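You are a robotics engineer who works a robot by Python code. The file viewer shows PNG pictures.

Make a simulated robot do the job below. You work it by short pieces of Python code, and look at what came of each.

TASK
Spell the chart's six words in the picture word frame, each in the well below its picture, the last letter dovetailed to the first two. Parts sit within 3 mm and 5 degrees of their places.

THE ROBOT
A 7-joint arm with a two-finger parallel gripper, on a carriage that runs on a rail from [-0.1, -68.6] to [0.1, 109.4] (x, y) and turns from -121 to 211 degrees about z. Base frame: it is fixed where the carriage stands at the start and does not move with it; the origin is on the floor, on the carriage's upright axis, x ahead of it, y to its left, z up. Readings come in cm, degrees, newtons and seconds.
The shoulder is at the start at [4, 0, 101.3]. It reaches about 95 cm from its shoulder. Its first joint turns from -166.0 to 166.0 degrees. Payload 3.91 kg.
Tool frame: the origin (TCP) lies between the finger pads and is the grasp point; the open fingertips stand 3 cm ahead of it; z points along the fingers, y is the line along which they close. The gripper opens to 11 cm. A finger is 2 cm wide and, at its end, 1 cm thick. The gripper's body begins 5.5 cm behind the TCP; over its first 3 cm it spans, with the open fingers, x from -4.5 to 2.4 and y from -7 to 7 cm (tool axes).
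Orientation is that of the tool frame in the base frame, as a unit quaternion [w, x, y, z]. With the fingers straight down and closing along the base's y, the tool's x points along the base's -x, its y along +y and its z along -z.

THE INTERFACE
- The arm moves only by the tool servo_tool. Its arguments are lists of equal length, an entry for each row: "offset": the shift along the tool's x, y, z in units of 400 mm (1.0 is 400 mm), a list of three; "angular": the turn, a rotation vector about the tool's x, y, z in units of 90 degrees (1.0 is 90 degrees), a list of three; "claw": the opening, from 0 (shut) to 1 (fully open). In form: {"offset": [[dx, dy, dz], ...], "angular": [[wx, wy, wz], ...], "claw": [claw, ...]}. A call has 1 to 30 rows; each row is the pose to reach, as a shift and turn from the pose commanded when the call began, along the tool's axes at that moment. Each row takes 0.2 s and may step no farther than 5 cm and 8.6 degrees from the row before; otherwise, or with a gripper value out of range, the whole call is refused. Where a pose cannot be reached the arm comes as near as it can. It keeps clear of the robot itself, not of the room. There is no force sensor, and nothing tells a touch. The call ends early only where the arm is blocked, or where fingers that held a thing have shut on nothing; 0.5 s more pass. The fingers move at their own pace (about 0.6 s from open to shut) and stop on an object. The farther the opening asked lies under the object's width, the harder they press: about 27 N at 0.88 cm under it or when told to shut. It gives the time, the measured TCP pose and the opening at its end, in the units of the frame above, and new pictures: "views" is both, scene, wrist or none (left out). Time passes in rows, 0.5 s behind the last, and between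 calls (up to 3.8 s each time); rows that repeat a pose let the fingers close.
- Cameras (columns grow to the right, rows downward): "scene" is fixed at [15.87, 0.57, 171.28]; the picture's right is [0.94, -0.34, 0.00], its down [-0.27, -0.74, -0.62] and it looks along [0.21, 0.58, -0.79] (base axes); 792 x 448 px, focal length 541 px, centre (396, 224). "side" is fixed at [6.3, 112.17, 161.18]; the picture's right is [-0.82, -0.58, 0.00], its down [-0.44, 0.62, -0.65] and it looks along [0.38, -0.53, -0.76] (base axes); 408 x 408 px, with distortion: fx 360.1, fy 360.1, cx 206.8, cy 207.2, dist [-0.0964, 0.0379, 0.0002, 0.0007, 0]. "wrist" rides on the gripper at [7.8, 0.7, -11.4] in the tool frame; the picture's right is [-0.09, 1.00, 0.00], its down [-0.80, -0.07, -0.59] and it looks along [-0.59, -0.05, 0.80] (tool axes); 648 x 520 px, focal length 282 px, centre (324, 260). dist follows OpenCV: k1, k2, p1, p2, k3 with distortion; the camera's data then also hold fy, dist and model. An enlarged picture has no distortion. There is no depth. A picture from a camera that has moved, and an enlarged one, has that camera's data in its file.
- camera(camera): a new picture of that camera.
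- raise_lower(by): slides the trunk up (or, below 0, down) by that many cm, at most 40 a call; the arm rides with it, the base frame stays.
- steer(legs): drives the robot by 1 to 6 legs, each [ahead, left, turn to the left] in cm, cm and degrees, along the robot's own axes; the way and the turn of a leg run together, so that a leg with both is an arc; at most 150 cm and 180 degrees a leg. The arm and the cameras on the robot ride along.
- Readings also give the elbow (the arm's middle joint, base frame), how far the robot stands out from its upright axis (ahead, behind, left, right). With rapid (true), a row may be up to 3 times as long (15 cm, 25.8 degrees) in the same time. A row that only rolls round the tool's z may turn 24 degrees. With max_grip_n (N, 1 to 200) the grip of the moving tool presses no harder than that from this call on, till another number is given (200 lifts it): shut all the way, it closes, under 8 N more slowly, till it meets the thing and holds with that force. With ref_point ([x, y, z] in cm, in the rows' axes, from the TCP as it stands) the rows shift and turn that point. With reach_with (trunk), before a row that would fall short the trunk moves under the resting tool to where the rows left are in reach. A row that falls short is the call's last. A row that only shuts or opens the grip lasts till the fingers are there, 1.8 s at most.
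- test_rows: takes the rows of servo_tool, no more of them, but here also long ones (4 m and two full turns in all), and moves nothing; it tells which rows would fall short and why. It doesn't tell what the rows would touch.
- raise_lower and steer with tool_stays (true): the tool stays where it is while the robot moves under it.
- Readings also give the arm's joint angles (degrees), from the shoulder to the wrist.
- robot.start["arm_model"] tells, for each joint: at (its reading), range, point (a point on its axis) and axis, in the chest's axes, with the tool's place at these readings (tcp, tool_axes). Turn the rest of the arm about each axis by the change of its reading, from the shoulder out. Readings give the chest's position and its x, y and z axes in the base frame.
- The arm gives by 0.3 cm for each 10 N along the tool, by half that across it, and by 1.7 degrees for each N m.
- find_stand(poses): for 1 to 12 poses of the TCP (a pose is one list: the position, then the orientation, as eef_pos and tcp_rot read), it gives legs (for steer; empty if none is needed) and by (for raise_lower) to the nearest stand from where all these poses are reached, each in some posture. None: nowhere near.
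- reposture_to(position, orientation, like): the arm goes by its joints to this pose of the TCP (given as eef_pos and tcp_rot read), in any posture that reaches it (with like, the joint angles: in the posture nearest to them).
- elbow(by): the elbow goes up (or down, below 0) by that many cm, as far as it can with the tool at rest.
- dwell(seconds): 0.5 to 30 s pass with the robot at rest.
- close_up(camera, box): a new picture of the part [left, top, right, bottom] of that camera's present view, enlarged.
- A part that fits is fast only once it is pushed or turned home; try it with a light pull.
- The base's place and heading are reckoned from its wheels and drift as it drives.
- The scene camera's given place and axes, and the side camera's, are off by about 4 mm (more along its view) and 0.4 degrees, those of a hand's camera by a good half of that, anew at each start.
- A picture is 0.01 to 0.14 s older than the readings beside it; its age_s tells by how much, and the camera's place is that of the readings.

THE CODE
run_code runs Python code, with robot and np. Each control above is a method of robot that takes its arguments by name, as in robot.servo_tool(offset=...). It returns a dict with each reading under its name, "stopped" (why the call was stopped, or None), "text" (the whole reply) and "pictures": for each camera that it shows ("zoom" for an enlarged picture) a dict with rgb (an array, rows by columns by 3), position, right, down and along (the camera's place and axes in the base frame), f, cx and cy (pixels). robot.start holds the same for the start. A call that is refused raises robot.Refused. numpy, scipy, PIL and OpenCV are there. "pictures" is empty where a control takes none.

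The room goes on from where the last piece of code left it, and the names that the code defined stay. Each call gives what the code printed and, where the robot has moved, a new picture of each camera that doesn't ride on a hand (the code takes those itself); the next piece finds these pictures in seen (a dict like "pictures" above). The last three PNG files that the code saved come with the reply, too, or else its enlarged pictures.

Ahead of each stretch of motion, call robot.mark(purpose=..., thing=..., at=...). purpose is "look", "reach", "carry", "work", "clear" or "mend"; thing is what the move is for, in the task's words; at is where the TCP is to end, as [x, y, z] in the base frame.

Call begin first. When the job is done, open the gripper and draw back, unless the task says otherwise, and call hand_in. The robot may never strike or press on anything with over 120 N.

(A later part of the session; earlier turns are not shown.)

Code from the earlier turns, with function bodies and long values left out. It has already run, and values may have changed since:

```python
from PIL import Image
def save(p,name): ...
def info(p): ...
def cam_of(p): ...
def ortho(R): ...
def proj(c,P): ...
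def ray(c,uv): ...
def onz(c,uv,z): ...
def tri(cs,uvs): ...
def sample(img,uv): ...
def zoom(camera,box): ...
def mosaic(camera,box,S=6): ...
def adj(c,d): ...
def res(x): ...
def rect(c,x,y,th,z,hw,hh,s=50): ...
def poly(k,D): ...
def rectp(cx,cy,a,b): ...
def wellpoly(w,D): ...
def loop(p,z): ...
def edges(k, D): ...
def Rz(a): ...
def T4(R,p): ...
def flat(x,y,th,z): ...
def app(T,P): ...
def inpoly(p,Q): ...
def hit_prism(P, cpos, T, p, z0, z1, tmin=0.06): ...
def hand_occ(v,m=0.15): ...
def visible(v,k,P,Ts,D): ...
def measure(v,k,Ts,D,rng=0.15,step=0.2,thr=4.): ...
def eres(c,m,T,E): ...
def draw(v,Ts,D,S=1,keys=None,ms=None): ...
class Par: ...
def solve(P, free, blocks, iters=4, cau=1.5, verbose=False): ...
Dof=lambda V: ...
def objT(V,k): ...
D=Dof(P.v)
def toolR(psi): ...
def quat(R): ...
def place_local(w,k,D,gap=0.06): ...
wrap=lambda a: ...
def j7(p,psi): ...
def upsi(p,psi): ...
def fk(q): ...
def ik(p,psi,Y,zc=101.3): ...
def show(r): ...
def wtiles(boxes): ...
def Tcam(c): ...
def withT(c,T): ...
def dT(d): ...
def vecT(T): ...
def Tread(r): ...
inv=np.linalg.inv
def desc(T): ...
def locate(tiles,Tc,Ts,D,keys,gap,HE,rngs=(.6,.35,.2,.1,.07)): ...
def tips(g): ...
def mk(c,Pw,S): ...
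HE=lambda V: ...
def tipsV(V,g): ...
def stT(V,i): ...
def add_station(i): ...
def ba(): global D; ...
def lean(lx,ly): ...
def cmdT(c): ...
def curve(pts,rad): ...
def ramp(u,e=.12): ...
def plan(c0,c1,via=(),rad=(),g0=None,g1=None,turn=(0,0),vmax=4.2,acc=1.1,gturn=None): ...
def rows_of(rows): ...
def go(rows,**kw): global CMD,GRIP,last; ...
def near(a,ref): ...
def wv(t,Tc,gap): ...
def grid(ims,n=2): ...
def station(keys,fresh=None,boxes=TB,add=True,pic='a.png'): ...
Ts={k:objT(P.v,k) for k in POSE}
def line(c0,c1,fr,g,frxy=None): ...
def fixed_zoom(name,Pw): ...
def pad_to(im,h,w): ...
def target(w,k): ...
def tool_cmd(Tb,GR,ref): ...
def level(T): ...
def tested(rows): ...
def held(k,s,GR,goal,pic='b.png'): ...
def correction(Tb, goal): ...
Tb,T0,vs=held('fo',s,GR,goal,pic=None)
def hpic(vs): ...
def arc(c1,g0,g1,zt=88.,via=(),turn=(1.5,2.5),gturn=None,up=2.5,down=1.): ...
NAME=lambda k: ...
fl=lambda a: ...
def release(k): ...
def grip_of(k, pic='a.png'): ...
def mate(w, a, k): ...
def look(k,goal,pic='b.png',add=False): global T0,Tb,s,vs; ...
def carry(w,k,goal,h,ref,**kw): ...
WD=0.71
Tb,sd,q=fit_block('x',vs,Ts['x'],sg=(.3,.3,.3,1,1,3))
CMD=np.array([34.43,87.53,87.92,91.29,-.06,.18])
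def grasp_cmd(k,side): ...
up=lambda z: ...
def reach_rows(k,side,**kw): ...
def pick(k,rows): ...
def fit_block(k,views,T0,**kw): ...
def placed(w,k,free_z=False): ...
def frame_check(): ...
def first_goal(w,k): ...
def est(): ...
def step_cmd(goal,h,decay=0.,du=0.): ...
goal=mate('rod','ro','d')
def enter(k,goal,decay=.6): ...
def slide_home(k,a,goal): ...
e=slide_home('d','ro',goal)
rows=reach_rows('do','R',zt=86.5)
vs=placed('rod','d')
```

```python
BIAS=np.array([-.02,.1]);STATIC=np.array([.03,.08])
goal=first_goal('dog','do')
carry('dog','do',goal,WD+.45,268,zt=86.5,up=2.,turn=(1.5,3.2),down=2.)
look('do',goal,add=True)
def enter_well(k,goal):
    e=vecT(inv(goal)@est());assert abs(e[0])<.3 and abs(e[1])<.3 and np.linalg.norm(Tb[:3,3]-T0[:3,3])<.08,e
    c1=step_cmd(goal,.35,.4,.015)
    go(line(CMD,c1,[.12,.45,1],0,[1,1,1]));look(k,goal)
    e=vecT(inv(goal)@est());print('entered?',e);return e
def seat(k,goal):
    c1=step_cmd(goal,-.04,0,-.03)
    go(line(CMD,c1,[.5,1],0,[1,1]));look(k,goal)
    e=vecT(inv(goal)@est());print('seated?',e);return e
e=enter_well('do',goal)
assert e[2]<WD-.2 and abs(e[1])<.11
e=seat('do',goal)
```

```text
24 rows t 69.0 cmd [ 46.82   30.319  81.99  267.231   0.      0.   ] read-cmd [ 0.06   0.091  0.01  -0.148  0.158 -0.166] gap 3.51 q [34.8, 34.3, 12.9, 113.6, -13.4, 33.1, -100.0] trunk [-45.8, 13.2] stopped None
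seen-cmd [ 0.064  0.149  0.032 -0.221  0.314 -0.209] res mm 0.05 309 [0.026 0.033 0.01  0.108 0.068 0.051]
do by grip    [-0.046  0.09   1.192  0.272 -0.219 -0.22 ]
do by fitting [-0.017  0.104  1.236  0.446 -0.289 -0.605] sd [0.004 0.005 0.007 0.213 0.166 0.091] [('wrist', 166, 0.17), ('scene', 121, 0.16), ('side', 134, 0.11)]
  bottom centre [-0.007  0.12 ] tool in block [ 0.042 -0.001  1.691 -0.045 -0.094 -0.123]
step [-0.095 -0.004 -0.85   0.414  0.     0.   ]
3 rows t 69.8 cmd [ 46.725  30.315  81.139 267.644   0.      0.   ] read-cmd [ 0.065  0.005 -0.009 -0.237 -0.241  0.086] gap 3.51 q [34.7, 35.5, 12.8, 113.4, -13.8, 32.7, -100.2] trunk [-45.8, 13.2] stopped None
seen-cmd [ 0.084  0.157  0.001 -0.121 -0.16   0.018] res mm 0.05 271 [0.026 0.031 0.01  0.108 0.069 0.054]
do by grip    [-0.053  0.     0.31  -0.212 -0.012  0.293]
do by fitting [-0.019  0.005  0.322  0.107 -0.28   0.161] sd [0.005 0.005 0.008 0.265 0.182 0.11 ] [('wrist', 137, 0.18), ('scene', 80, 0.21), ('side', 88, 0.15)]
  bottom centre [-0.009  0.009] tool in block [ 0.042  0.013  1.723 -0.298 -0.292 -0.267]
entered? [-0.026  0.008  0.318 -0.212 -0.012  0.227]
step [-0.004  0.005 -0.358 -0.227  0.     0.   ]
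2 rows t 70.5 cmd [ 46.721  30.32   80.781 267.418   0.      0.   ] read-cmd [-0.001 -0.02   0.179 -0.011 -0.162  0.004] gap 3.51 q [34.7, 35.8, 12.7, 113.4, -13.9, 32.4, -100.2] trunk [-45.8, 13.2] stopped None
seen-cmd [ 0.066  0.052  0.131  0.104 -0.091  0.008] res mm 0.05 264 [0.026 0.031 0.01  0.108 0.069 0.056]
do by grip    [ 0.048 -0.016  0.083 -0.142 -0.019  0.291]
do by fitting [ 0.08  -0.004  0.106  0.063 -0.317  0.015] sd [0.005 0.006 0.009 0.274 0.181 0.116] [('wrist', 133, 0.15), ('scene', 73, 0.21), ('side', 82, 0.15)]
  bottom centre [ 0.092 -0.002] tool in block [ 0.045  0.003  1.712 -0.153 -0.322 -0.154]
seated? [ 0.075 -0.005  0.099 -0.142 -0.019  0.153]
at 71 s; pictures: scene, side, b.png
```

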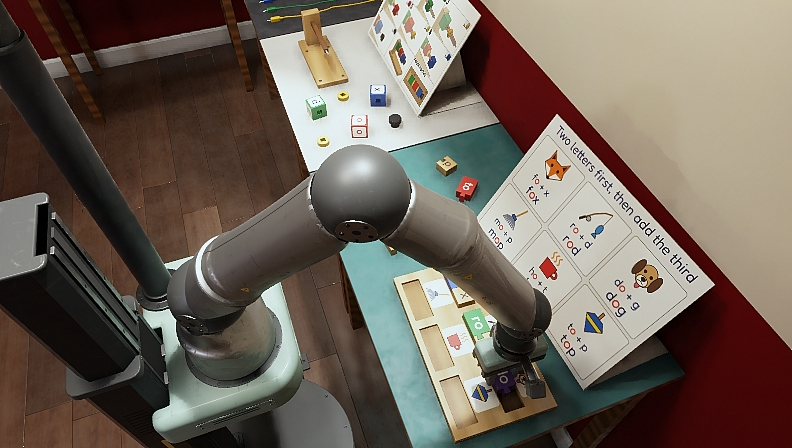

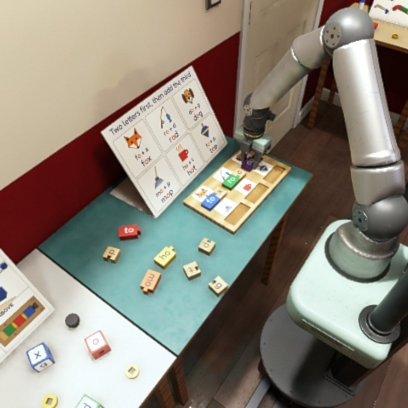

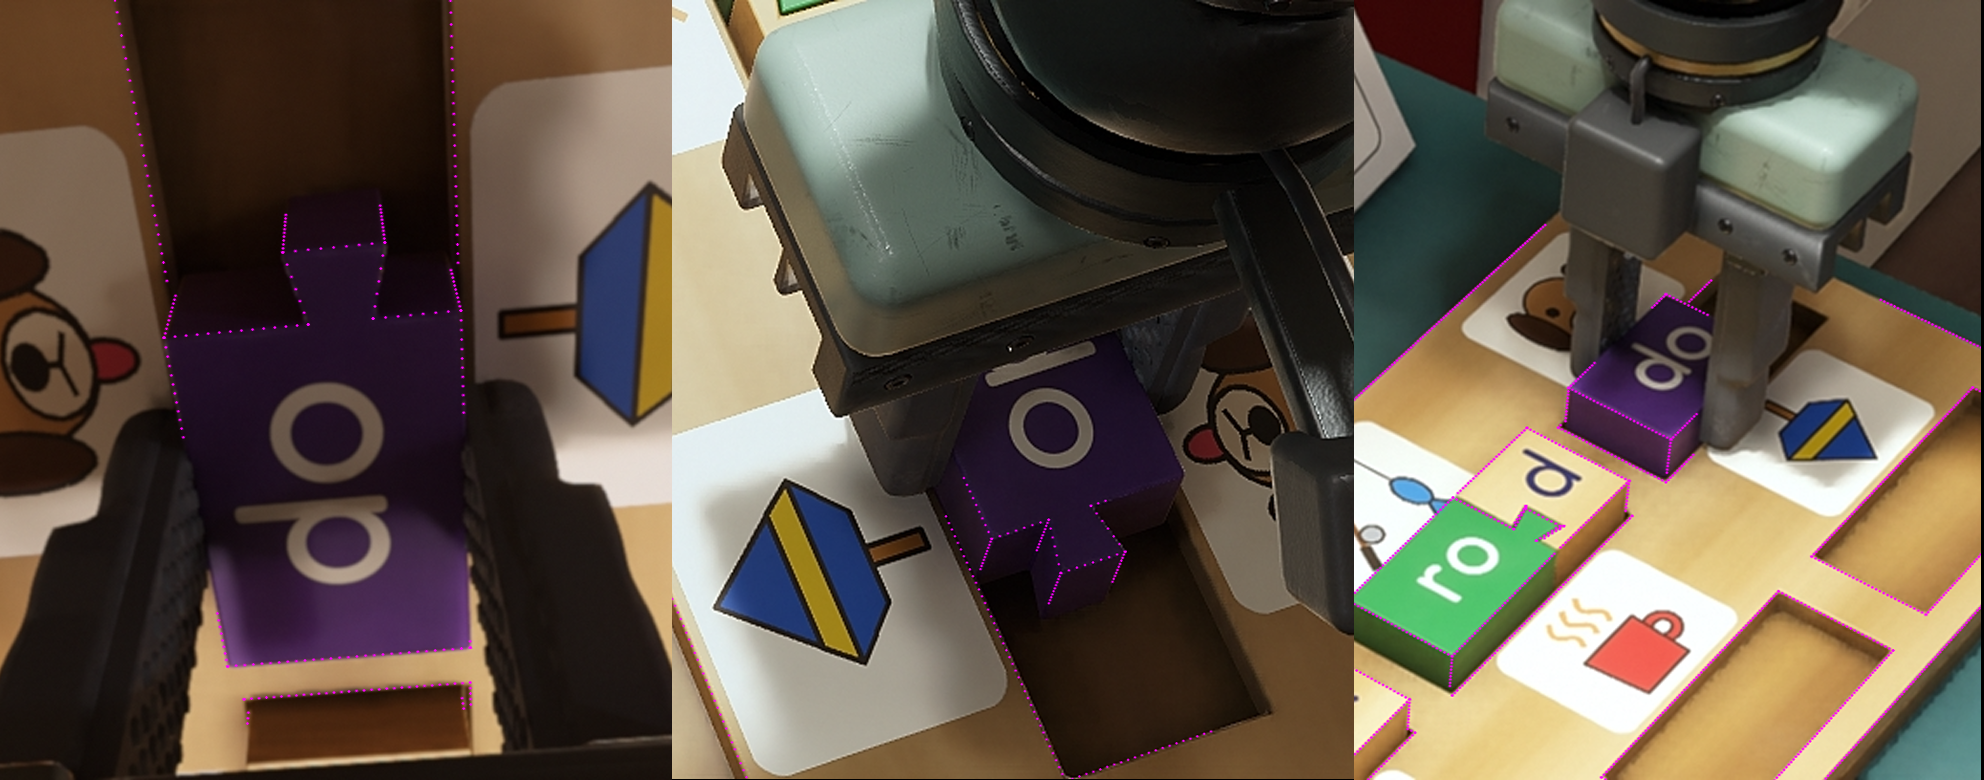

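```python
go(line(CMD,CMD+[0,.065,-.06,0,0,0],[1],0));look('do',goal,pic=None)
e=vecT(inv(goal)@est());print(e);assert abs(e[2])<.09 and e[0]<.035 and abs(e[1])<.07
rows=reach_rows('g','R',zt=86.5)
release('do');pick('g',rows);GR=grip_of('g');vs=placed('dog','do')
```

```text
1 rows t 71.0 cmd [ 46.721  30.385  80.721 267.418   0.      0.   ] read-cmd [ 0.049  0.025 -0.001 -0.011 -0.162  0.004] gap 3.51 q [34.6, 35.8, 12.6, 113.6, -14.0, 32.1, -100.1] trunk [-45.8, 13.2] stopped None
seen-cmd [ 0.021  0.111  0.091  0.111 -0.055 -0.028] res mm 0.05 258 [0.026 0.032 0.01  0.111 0.07  0.056]
do by grip    [-0.073 -0.064 -0.017 -0.105 -0.054  0.298]
do by fitting [-0.045 -0.051 -0.002  0.159 -0.219  0.013] sd [0.006 0.006 0.009 0.28  0.187 0.115] [('wrist', 128, 0.13), ('scene', 68, 0.25), ('side', 81, 0.14)]
  bottom centre [-0.037 -0.045] tool in block [ 0.045  0.003  1.72  -0.145 -0.189 -0.213]
[-0.051 -0.051 -0.007 -0.105 -0.054  0.156]
1 rows t 71.6 cmd [ 46.721  30.385  80.721 267.418   0.      0.   ] read-cmd [ 0.049  0.025 -0.001 -0.011 -0.162  0.004] gap 5.61 q [34.6, 35.8, 12.6, 113.6, -14.0, 32.1, -100.0] trunk [-45.8, 13.2] stopped None
19 rows t 76.5 cmd [ 29.916  73.728  79.84  168.106   0.      0.   ] read-cmd [ 0.154 -0.048  0.18  -0.041  0.138  0.216] gap 3.54 q [-40.7, 26.7, 2.3, 135.1, -3.0, 18.0, 57.4] trunk [-45.8, 13.2] stopped None
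block moved [-0.002 -0.068  0.265] seen-cmd [ 0.174  0.018  0.132 -0.01   0.107  0.22 ] tool in block [ 0.035  0.014  1.872 -0.275 -0.06  -0.237] res 0.08
do lies at [-0.041 -0.032 -0.    -0.037 -0.028 -0.065] [('scene', 200, 0.12)]
at 77 s; pictures: scene, side, a.png
```

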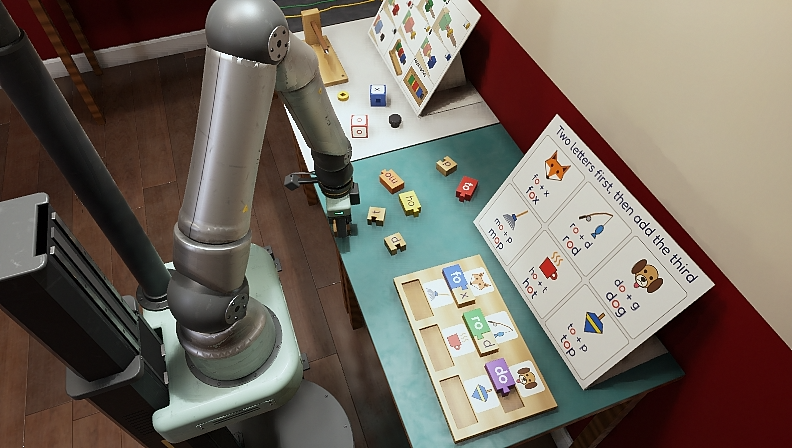

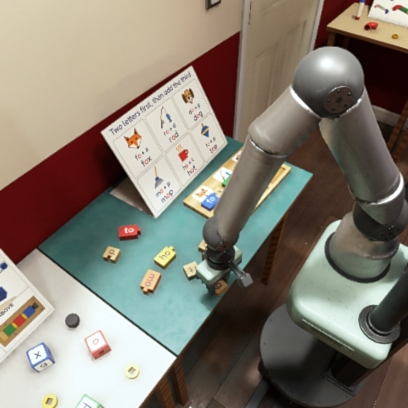

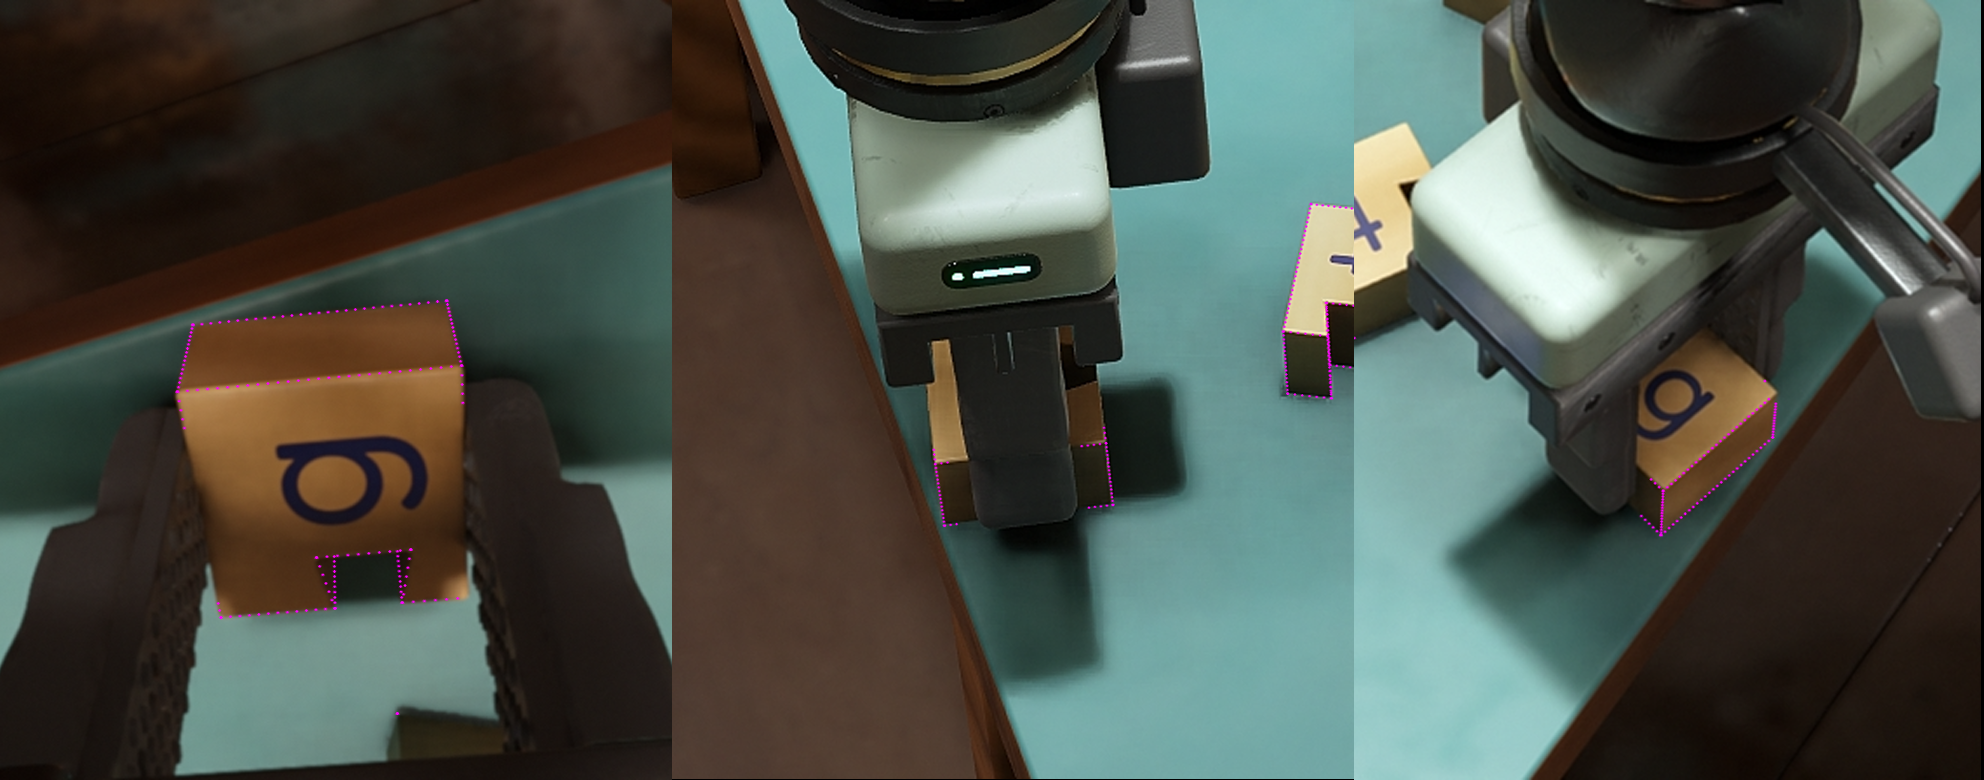

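```python
BIAS=np.array([.06,.11]);STATIC=np.array([.06,.1])
goal=mate('dog','do','g')
carry('dog','g',goal,D['H']+.45,268,zt=86.3,up=1.,turn=(2,2),down=1.)
look('g',goal,add=True)
Tf,sd,q=fit_block('do',vs,Ts['do'],sg=(.2,.2,.01,.1,.1,2));print('do',vecT(inv(target('dog','do'))@Tf),sd,q)
```

```text
slack 0.219 mate vs nominal [-0.021 -0.037 -0.     0.     0.    -0.046]
18 rows t 80.5 cmd [ 46.53   25.923  83.544 267.339   0.      0.   ] read-cmd [-0.06  -0.283  0.016 -0.094 -0.083 -0.079] gap 3.54 q [41.0, 34.6, 14.6, 109.6, -13.7, 37.5, -105.4] trunk [-45.8, 13.2] stopped None
seen-cmd [ 0.034 -0.134  0.024 -0.075 -0.098  0.101] res mm 0.08 316 [0.043 0.045 0.013 0.138 0.105 0.045]
g by grip    [ 0.244 -0.011  2.601  0.135  0.037 -0.075]
g by fitting [ 0.274  0.013  2.644  0.287  0.628 -0.173] sd [0.004 0.006 0.007 0.243 0.187 0.13 ] [('wrist', 140, 0.08), ('scene', 74, 0.05), ('side', 164, 0.12)]
  bottom centre [0.25  0.024] tool in block [-0.014 -0.006  1.829 -0.175  0.531 -0.389]
do [-0.027 -0.036  0.008 -0.07  -0.072  0.07 ] [0.012 0.005 0.009 0.095 0.088 0.145] [('wrist', 40, 0.07), ('side', 175, 0.09)]
at 81 s; pictures: scene, side, b.png
```

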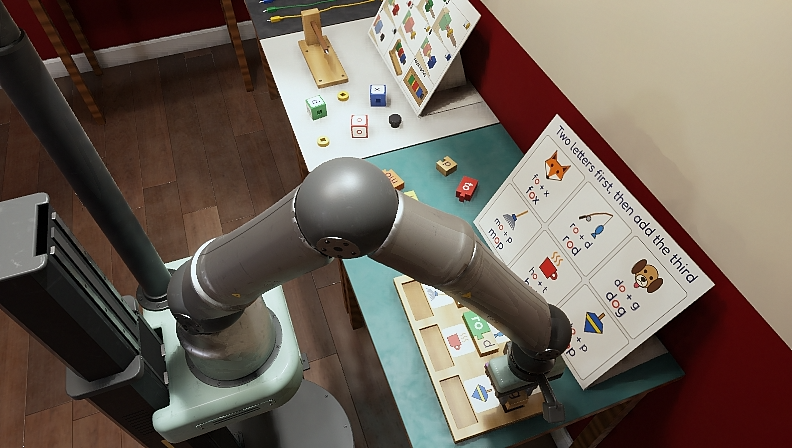

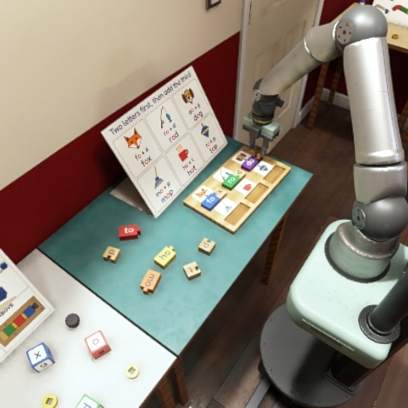

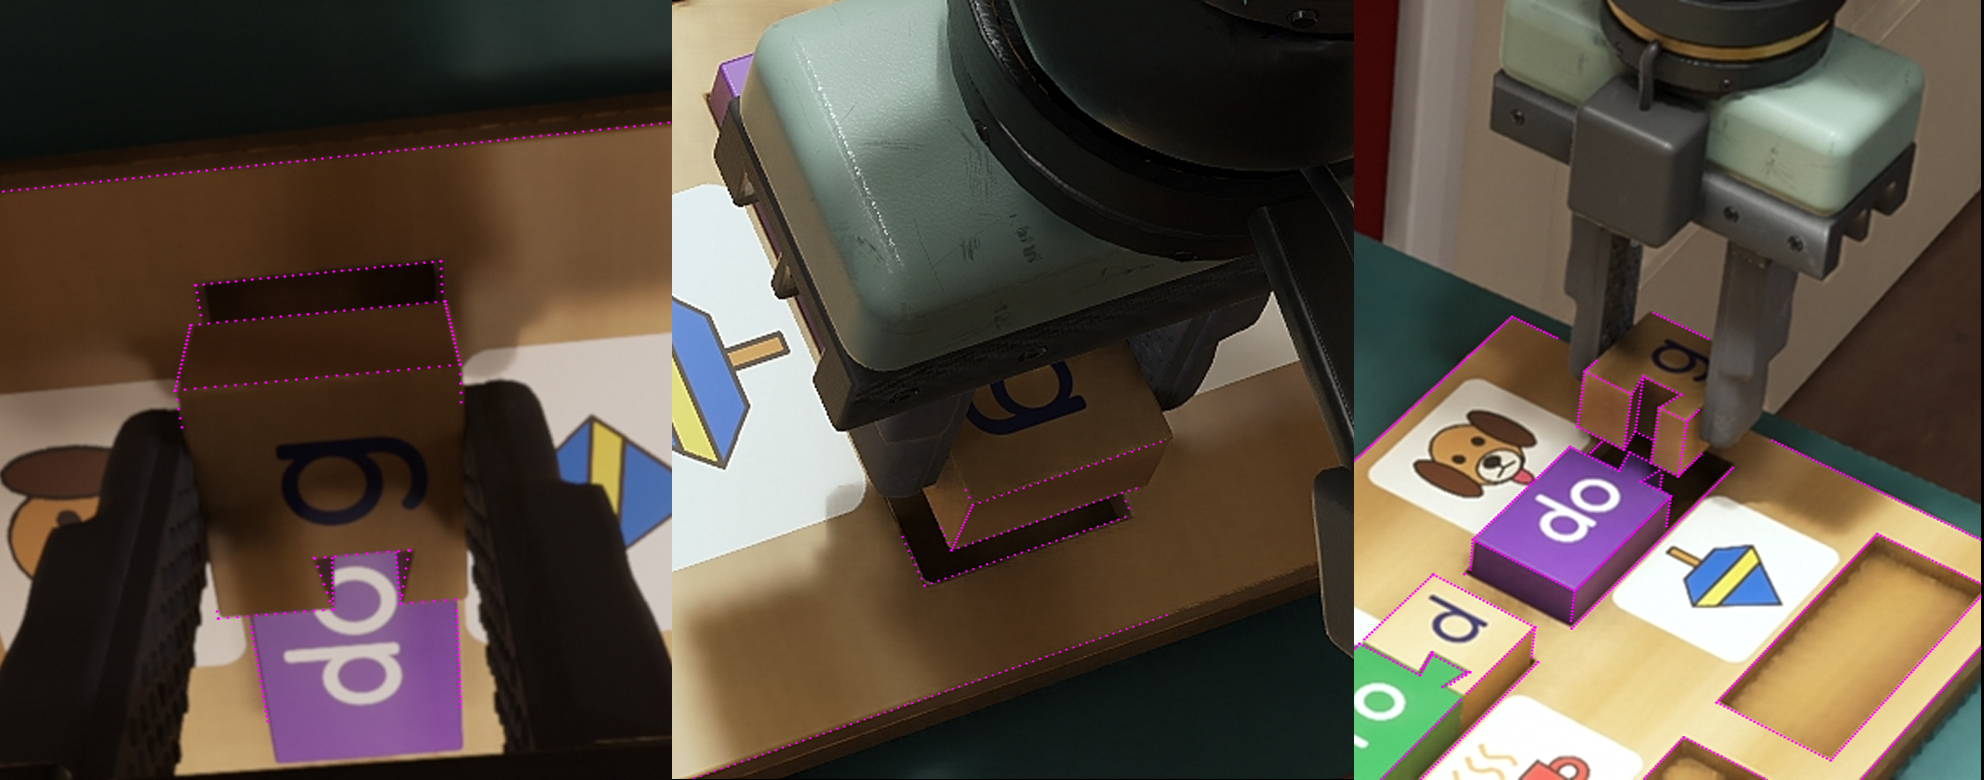

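```python
def approach(k,goal,h,decay=.7):
    c1=step_cmd(goal,h,decay)
    go(line(CMD,c1,[.5,1],0,[1,1]));look(k,goal)
    e=vecT(inv(goal)@est());print('over',e);return e
e=approach('g',goal,D['H']+.2)
```

```text
step [-0.018  0.093 -0.288  0.123  0.     0.   ]
2 rows t 81.2 cmd [ 46.512  26.016  83.257 267.463   0.      0.   ] read-cmd [ 0.048 -0.136 -0.057 -0.217 -0.083 -0.079] gap 3.54 q [40.7, 35.0, 14.5, 109.6, -13.8, 37.1, -105.0] trunk [-45.8, 13.2] stopped None
seen-cmd [ 0.105 -0.076 -0.05  -0.229 -0.131  0.111] res mm 0.09 318 [0.04  0.041 0.013 0.129 0.1   0.045]
g by grip    [ 0.091  0.034  2.239  0.102  0.045 -0.106]
g by fitting [ 0.128  0.028  2.312  0.166  0.576 -0.445] sd [0.004 0.006 0.007 0.241 0.195 0.127] [('wrist', 142, 0.1), ('scene', 73, 0.12), ('side', 162, 0.1)]
  bottom centre [0.106 0.034] tool in block [-0.018  0.022  1.799  0.065  0.473 -0.3  ]
over [ 0.11   0.03   2.29   0.102  0.045 -0.275]
at 81 s; pictures: scene, side, b.png
```

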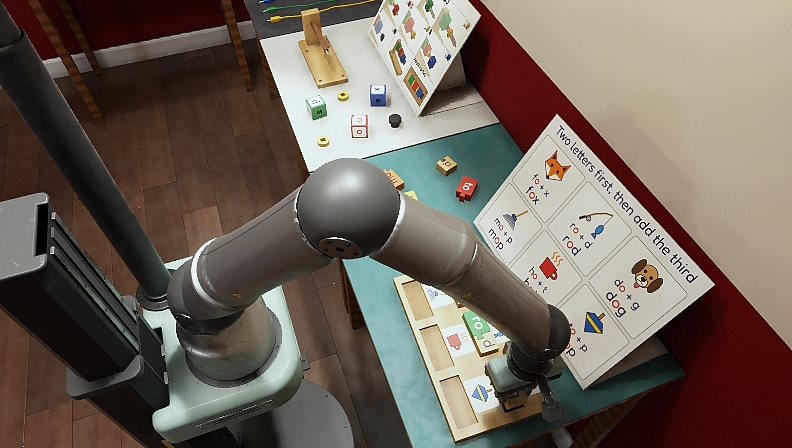

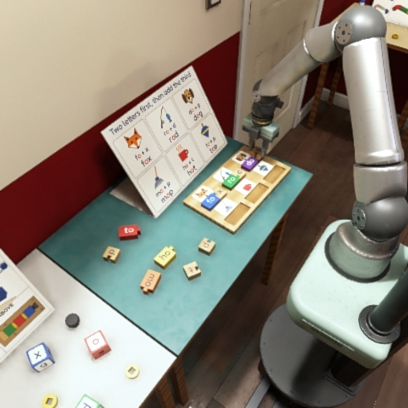

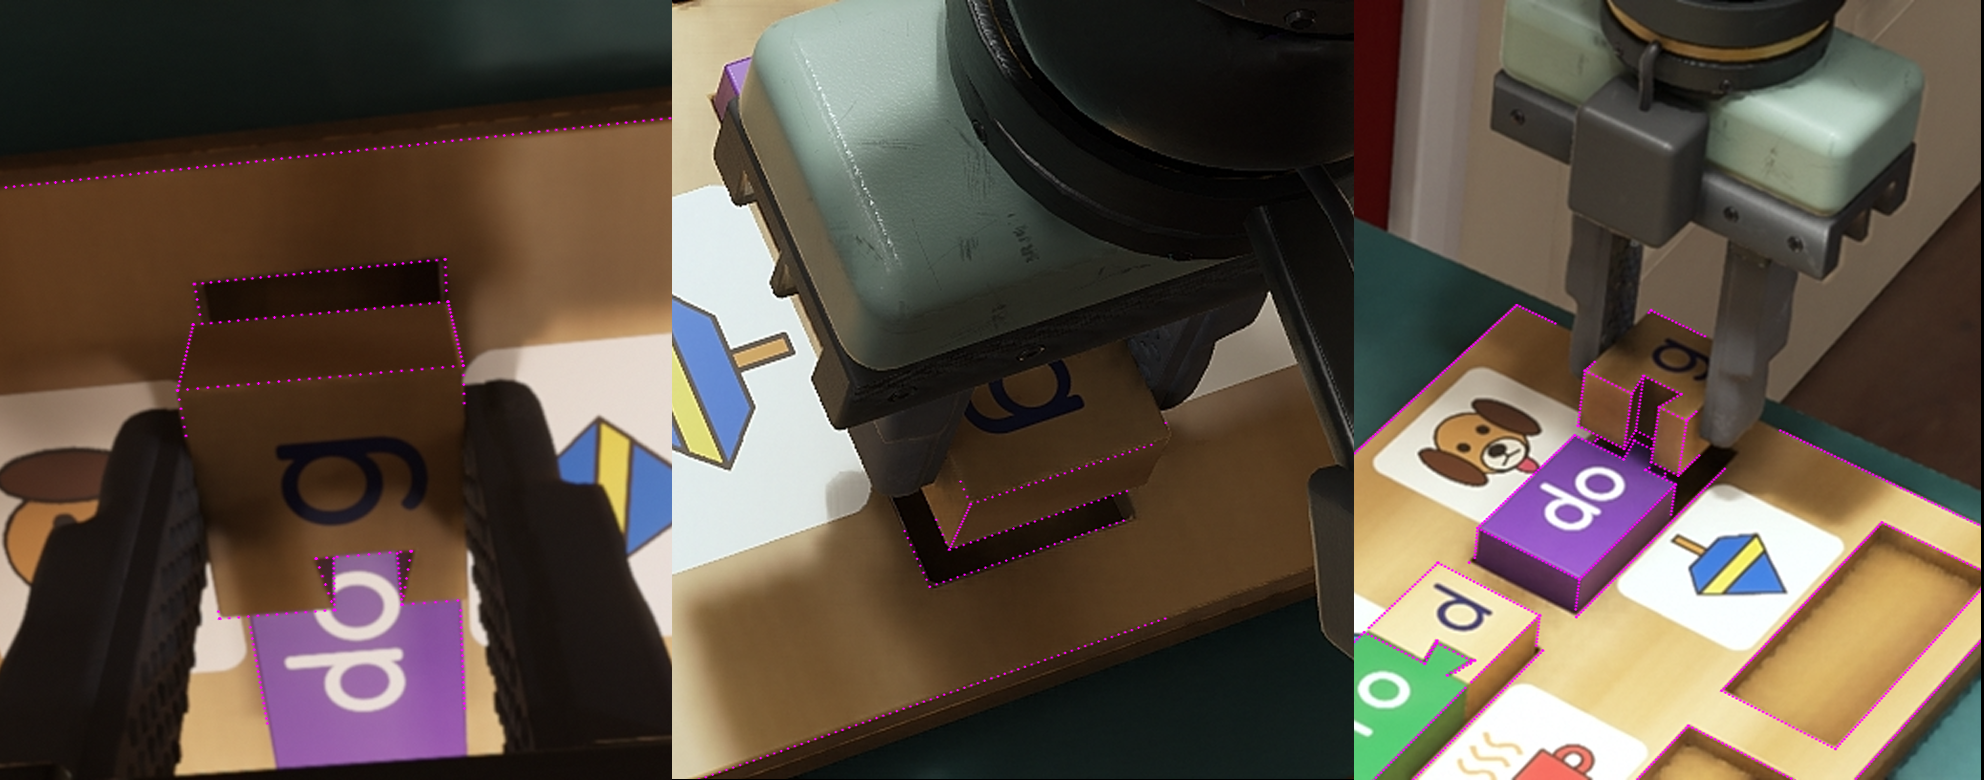

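```python
c1=step_cmd(goal,D['H']-.3,.3)
go(line(CMD,c1,[.08,.4,1],0,[1,1,1]));look('g',goal);e=vecT(inv(goal)@est());print(e)
assert e[2]<D['H']-.17 and abs(e[1])<.08 and abs(e[0])<.11
e=slide_home('g','do',goal)
```

```text
step [-0.014  0.057 -0.499  0.275  0.     0.   ]
3 rows t 82.1 cmd [ 46.497  26.073  82.758 267.737   0.      0.   ] read-cmd [ 0.003 -0.063 -0.118 -0.006 -0.083 -0.079] gap 3.54 q [40.5, 35.5, 14.4, 109.9, -14.2, 36.4, -105.1] trunk [-45.8, 13.2] stopped None
seen-cmd [ 0.075  0.009 -0.07  -0.    -0.136  0.131] res mm 0.09 303 [0.038 0.052 0.013 0.171 0.098 0.048]
g by grip    [-0.051 -0.016  1.721  0.097  0.066  0.398]
g by fitting [-0.034 -0.019  1.755  0.165  0.455  0.069] sd [0.005 0.006 0.008 0.263 0.195 0.134] [('wrist', 141, 0.09), ('scene', 74, 0.12), ('side', 129, 0.11)]
  bottom centre [-0.051 -0.012] tool in block [ 0.006  0.019  1.838  0.054  0.33  -0.306]
[-0.044 -0.017  1.745  0.097  0.066  0.234]
step [ 0.013 -0.046 -1.914 -0.234  0.     0.   ]
5 rows t 83.3 cmd [ 46.507  26.041  80.844 267.574   0.      0.   ] read-cmd [-0.017 -0.231  0.206  0.157  0.     0.   ] gap 3.54 q [40.1, 37.5, 13.7, 110.0, -14.9, 34.2, -104.6] trunk [-45.8, 13.2] stopped None
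seen-cmd [ 0.048 -0.028  0.084  0.12   0.     0.076] res mm 0.07 255 [0.035 0.056 0.011 0.2   0.096 0.047]
g by grip    [ 0.021 -0.027 -0.039  0.235  0.016  0.354]
g by fitting [ 0.046 -0.019  0.015  0.23   0.994  0.032] sd [0.005 0.007 0.009 0.327 0.269 0.207] [('wrist', 91, 0.06), ('scene', 47, 0.05), ('side', 46, 0.08)]
  bottom centre [ 0.009 -0.01 ] tool in block [-0.021  0.006  1.818  0.049  0.918 -0.234]
home? [ 0.026 -0.021 -0.001  0.235  0.016  0.194]
at 83 s; pictures: scene, side, b.png
```

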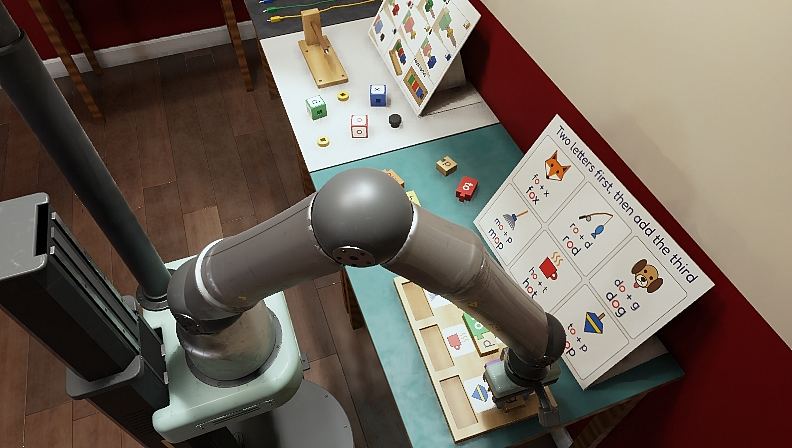

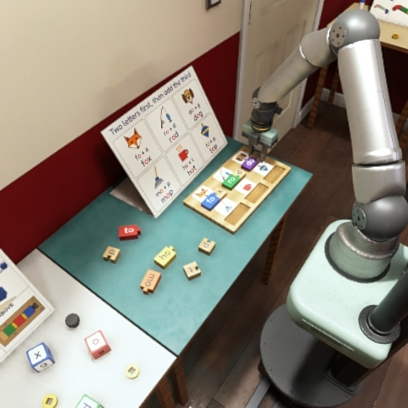

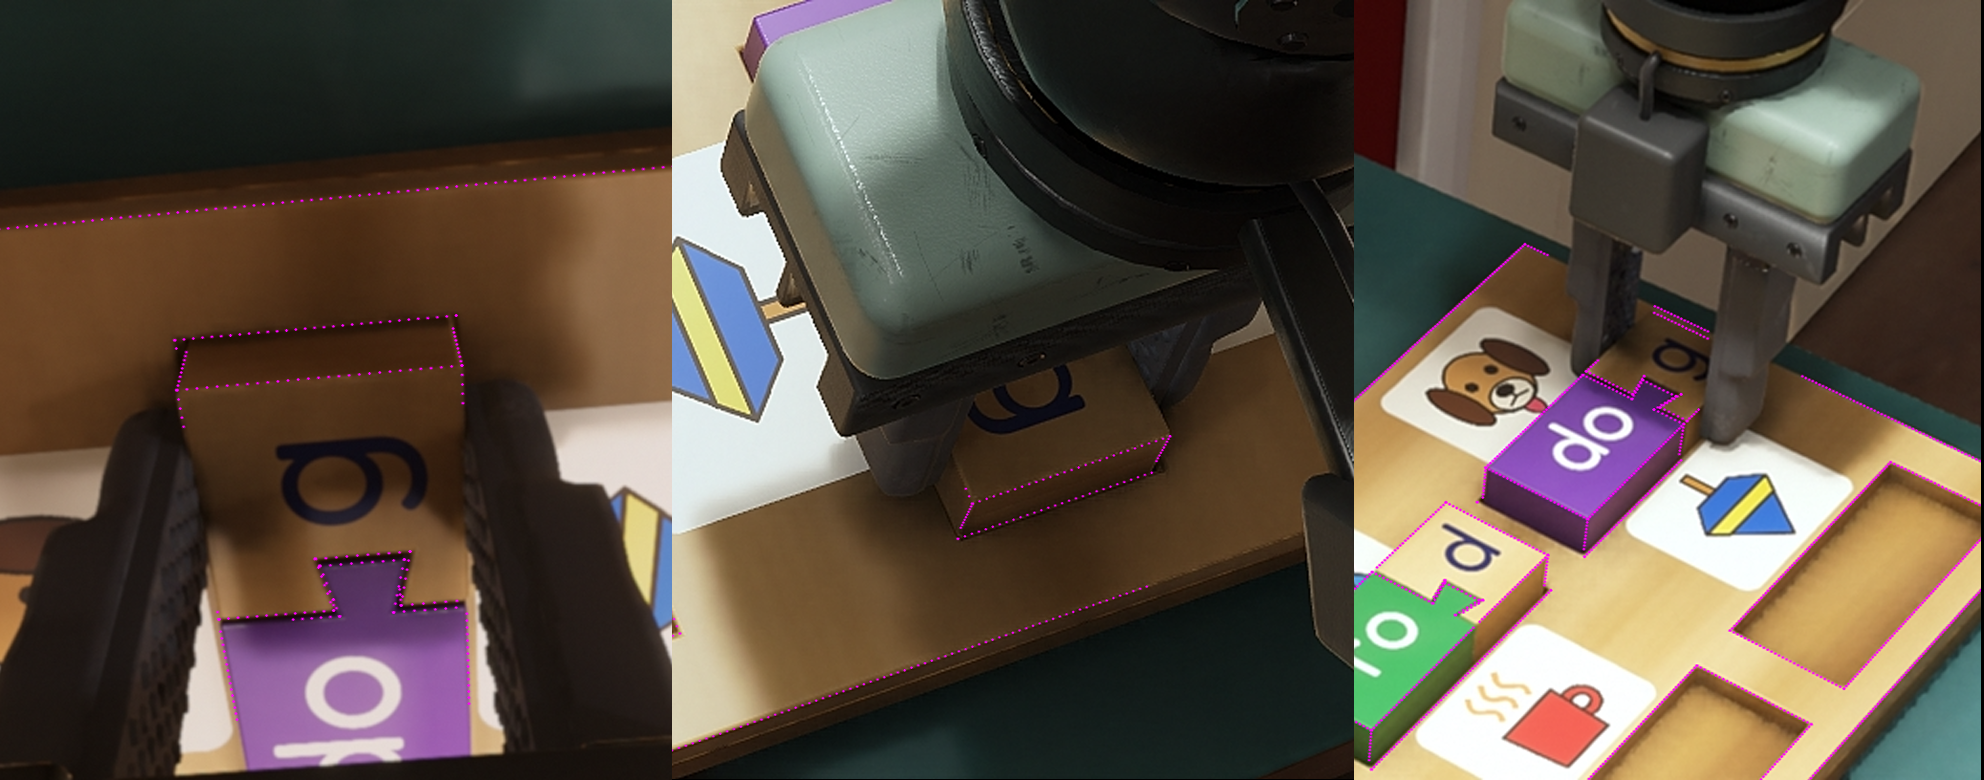

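```python
rows=reach_rows('mo','L',zt=86.5)
release('g');pick('mo',rows);GR=grip_of('mo');vs=placed('dog','do');vs=placed('dog','g');frame_check()
```

```text
1 rows t 83.8 cmd [ 46.507  26.041  80.844 267.574   0.      0.   ] read-cmd [ 0.093 -0.091 -0.084  0.157  0.     0.   ] gap 5.63 q [40.0, 37.6, 13.7, 110.0, -15.0, 34.0, -104.5] trunk [-45.8, 13.2] stopped None
21 rows t 89.0 cmd [ 45.198  82.77   79.84  286.035   0.      0.   ] read-cmd [ 0.212  0.04   0.2   -0.188 -0.069 -0.091] gap 3.49 q [-23.3, 44.0, 21.0, 100.9, -23.1, 39.4, -49.1] trunk [-45.8, 13.2] stopped None
block moved [ 0.    -0.222 -0.278] seen-cmd [ 0.193  0.148  0.146 -0.153 -0.063 -0.075] tool in block [   0.189   -0.004    1.886 -179.875   -0.056    0.081] res 0.09
do lies at [-0.036 -0.032  0.    -0.04  -0.086  0.12 ] [('scene', 154, 0.11), ('side', 171, 0.11)]
g lies at [ 0.001 -0.045 -0.003 -0.013  0.028  0.059] [('scene', 137, 0.04), ('side', 101, 0.09)]
frame moved [ 0.001 -0.002 -0.009] [('scene', 307, 0.08), ('scene', 276, 0.11), ('scene', 336, 0.05)]
at 89 s; pictures: scene, side, a.png
```

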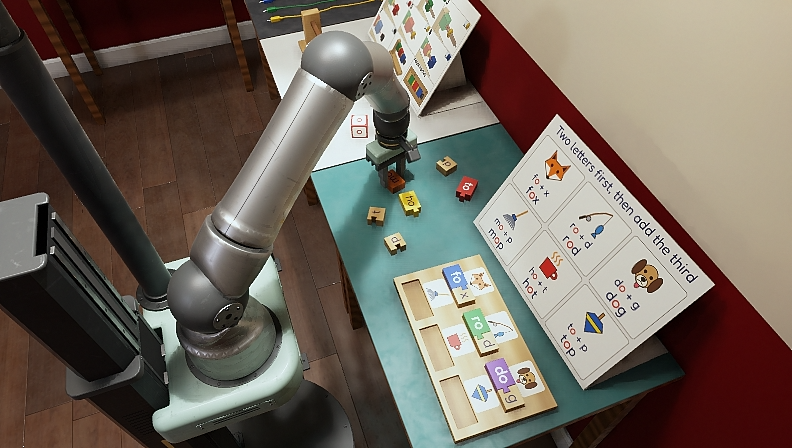

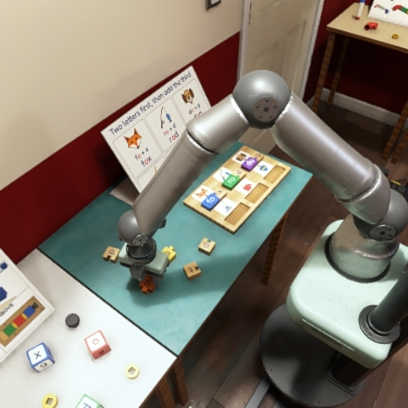

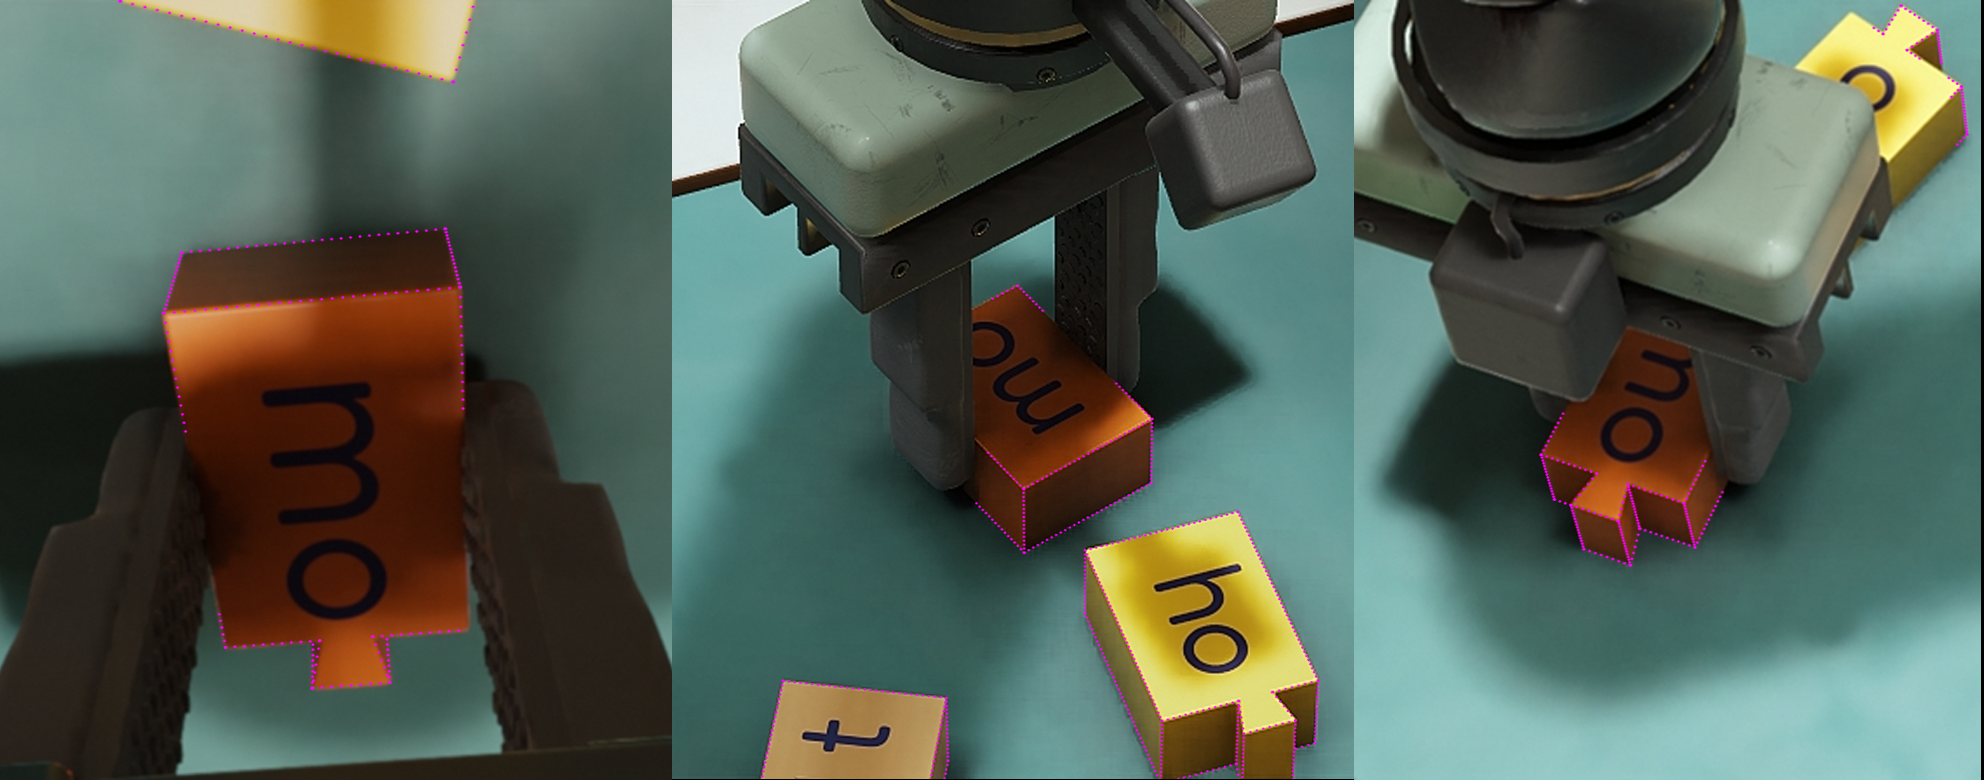

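```python
BIAS=np.array([.03,.04]);STATIC=np.array([.03,.04])
goal=first_goal('mop','mo')
carry('mop','mo',goal,WD+.45,88,zt=86.5,up=2.5,turn=(1.8,3.2),down=2.)
look('mo',goal,add=True)
e=enter_well('mo',goal)
assert e[2]<WD-.2 and abs(e[1])<.11
e=seat('mo',goal)
```

```text
29 rows t 95.2 cmd [38.856 52.162 82.141 87.785  0.     0.   ] read-cmd [-0.046 -0.142 -0.081  0.108  0.08  -0.083] gap 3.49 q [-23.0, 24.3, -21.0, 136.0, 22.3, 22.6, 75.0] trunk [-45.8, 13.2] stopped None
seen-cmd [-0.013 -0.004 -0.053  0.071  0.03   0.133] res mm 0.06 376 [0.021 0.036 0.016 0.117 0.066 0.045]
mo by grip    [ 0.043 -0.043  1.108 -0.056  0.079  0.071]
mo by fitting [ 0.041 -0.048  1.101 -0.264  0.141 -0.004] sd [0.004 0.005 0.007 0.21  0.16  0.082] [('wrist', 160, 0.15), ('scene', 157, 0.11), ('side', 136, 0.11)]
  bottom centre [ 0.036 -0.058] tool in block [   0.188   -0.006    1.894 -179.8      0.007    0.289]
step [ 0.034  0.005 -0.79  -0.034  0.     0.   ]
3 rows t 96.0 cmd [38.89  52.167 81.352 87.751  0.     0.   ] read-cmd [-0.04  -0.117 -0.052  0.142  0.162 -0.003] gap 3.49 q [-21.9, 25.5, -19.9, 135.9, 23.3, 21.5, 74.0] trunk [-45.8, 13.2] stopped None
seen-cmd [ 0.034 -0.016 -0.026  0.18   0.045  0.148] res mm 0.07 342 [0.022 0.042 0.02  0.154 0.075 0.046]
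mo by grip    [ 0.046  0.038  0.345 -0.041  0.094  0.147]
mo by fitting [ 0.052  0.028  0.34  -0.118 -0.381 -0.106] sd [0.006 0.005 0.01  0.264 0.19  0.092] [('wrist', 127, 0.14), ('scene', 114, 0.1), ('side', 88, 0.13)]
  bottom centre [0.067 0.024] tool in block [   0.198    0.004    1.889 -179.622   -0.531    0.157]
entered? [ 0.057  0.03   0.342 -0.041  0.094  0.021]
step [-0.026  0.086 -0.4   -0.021  0.     0.   ]
2 rows t 96.7 cmd [38.864 52.253 80.952 87.731  0.     0.   ] read-cmd [-0.044 -0.203  0.058  0.163  0.083  0.08 ] gap 3.49 q [-21.5, 26.0, -19.3, 136.0, 23.9, 20.8, 73.6] trunk [-45.8, 13.2] stopped None
seen-cmd [-0.006 -0.022  0.037  0.168  0.058  0.174] res mm 0.07 316 [0.022 0.045 0.022 0.168 0.08  0.047]
mo by grip    [-0.032 -0.031  0.008 -0.03   0.12   0.114]
mo by fitting [-0.022 -0.024  0.006 -0.032 -0.348  0.13 ] sd [0.006 0.005 0.01  0.284 0.19  0.094] [('wrist', 125, 0.09), ('scene', 97, 0.08), ('side', 84, 0.13)]
  bottom centre [-0.009 -0.026] tool in block [   0.194   -0.01     1.887 -179.891   -0.523    0.084]
seated? [-0.019 -0.026  0.006 -0.03   0.12   0.122]
at 97 s; pictures: scene, side, b.png
```

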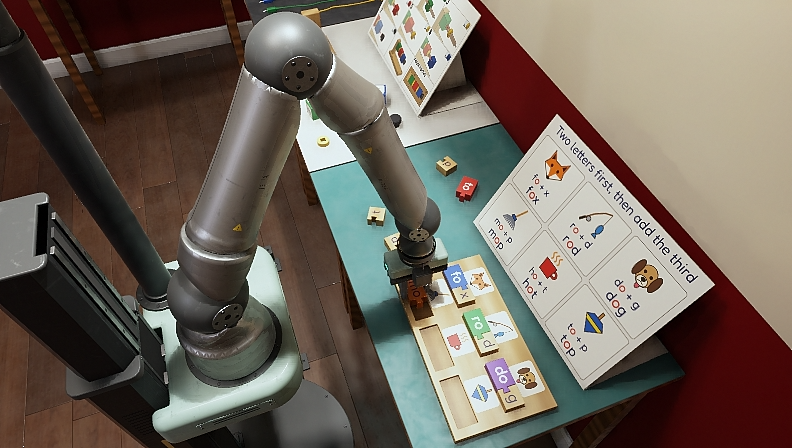

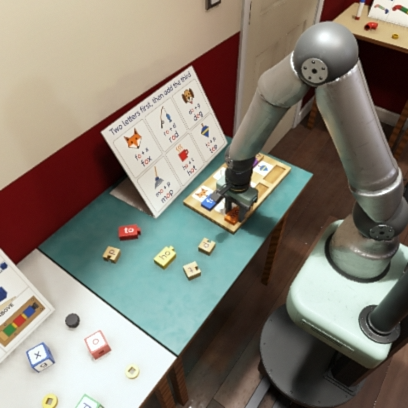

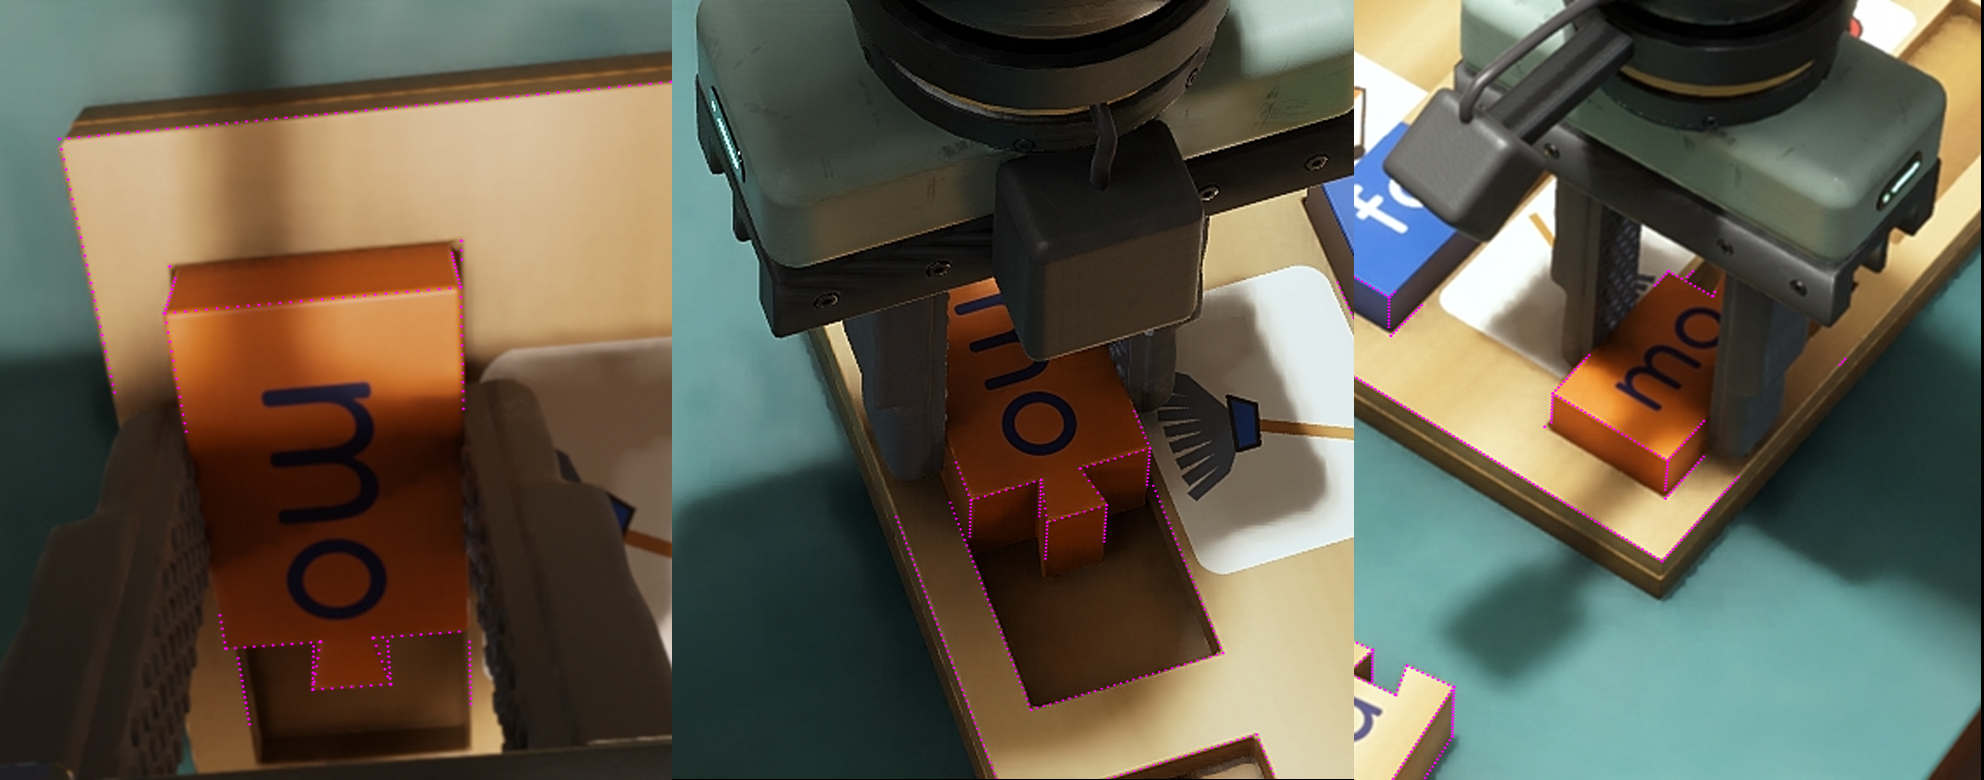

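```python
def chart_clear(rows):
    # least distance of the hand's corners from the chart's face
    a=np.array([58.3,65.4,76.2]);b=np.array([60.2,23.4,76.2]);c=np.array([73.3,66.,102.3])
    G=np.array([a+(b-a)*u+(c-a)*v for u in np.linspace(0,1,43) for v in np.linspace(0,1,31)])
    pts=np.array([(x,y,z) for x in(-1,1) for y in(-4.6,4.6) for z in(3,0,-5)]+[(x,y,z) for x in(-4.5,2.4) for y in(-7,0,7) for z in(-5.5,-11)]+[(x,y,z) for x in(6,11) for y in(-2,3.5) for z in(-10,-16)]+[(x,y,4) for x in(-3.5,3.5) for y in(-1.8,1.8)])
    d=min(np.min(np.linalg.norm(app(cmdT(r[:6]),pts)[:,None]-G[None],axis=2)) for r in rows);print('chart clearance',round(d,1));return d
_tested=tested
def tested(rows):
    assert chart_clear(rows)>2.2
    return _tested(rows)
rows=reach_rows('p1','L',zt=86.5)
release('mo');pick('p1',rows);GR=grip_of('p1');vs=placed('mop','mo')
```

```text
chart clearance 7.2
1 rows t 97.2 cmd [38.864 52.253 80.952 87.731  0.     0.   ] read-cmd [-0.054 -0.203  0.068  0.163  0.083  0.08 ] gap 5.6 q [-21.4, 26.0, -19.2, 136.0, 23.9, 20.8, 73.5] trunk [-45.8, 13.2] stopped None
16 rows t 101.7 cmd [ 59.478  82.618  79.84  107.95    0.      0.   ] read-cmd [ 0.182  0.002 -0.08   0.029  0.     0.   ] gap 3.5 q [-40.5, 57.3, -17.2, 71.4, 17.9, 53.9, 91.9] trunk [-45.8, 13.2] stopped None
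block moved [-0.046  0.106  0.19 ] seen-cmd [ 0.066  0.142  0.035  0.192 -0.142  0.01 ] tool in block [   0.131    0.001    1.775 -179.999   -0.054   -0.132] res 0.13
mo lies at [-0.045 -0.04   0.002 -0.015  0.002  0.127] [('scene', 201, 0.11), ('side', 180, 0.09)]
at 102 s; pictures: scene, side, a.png
```

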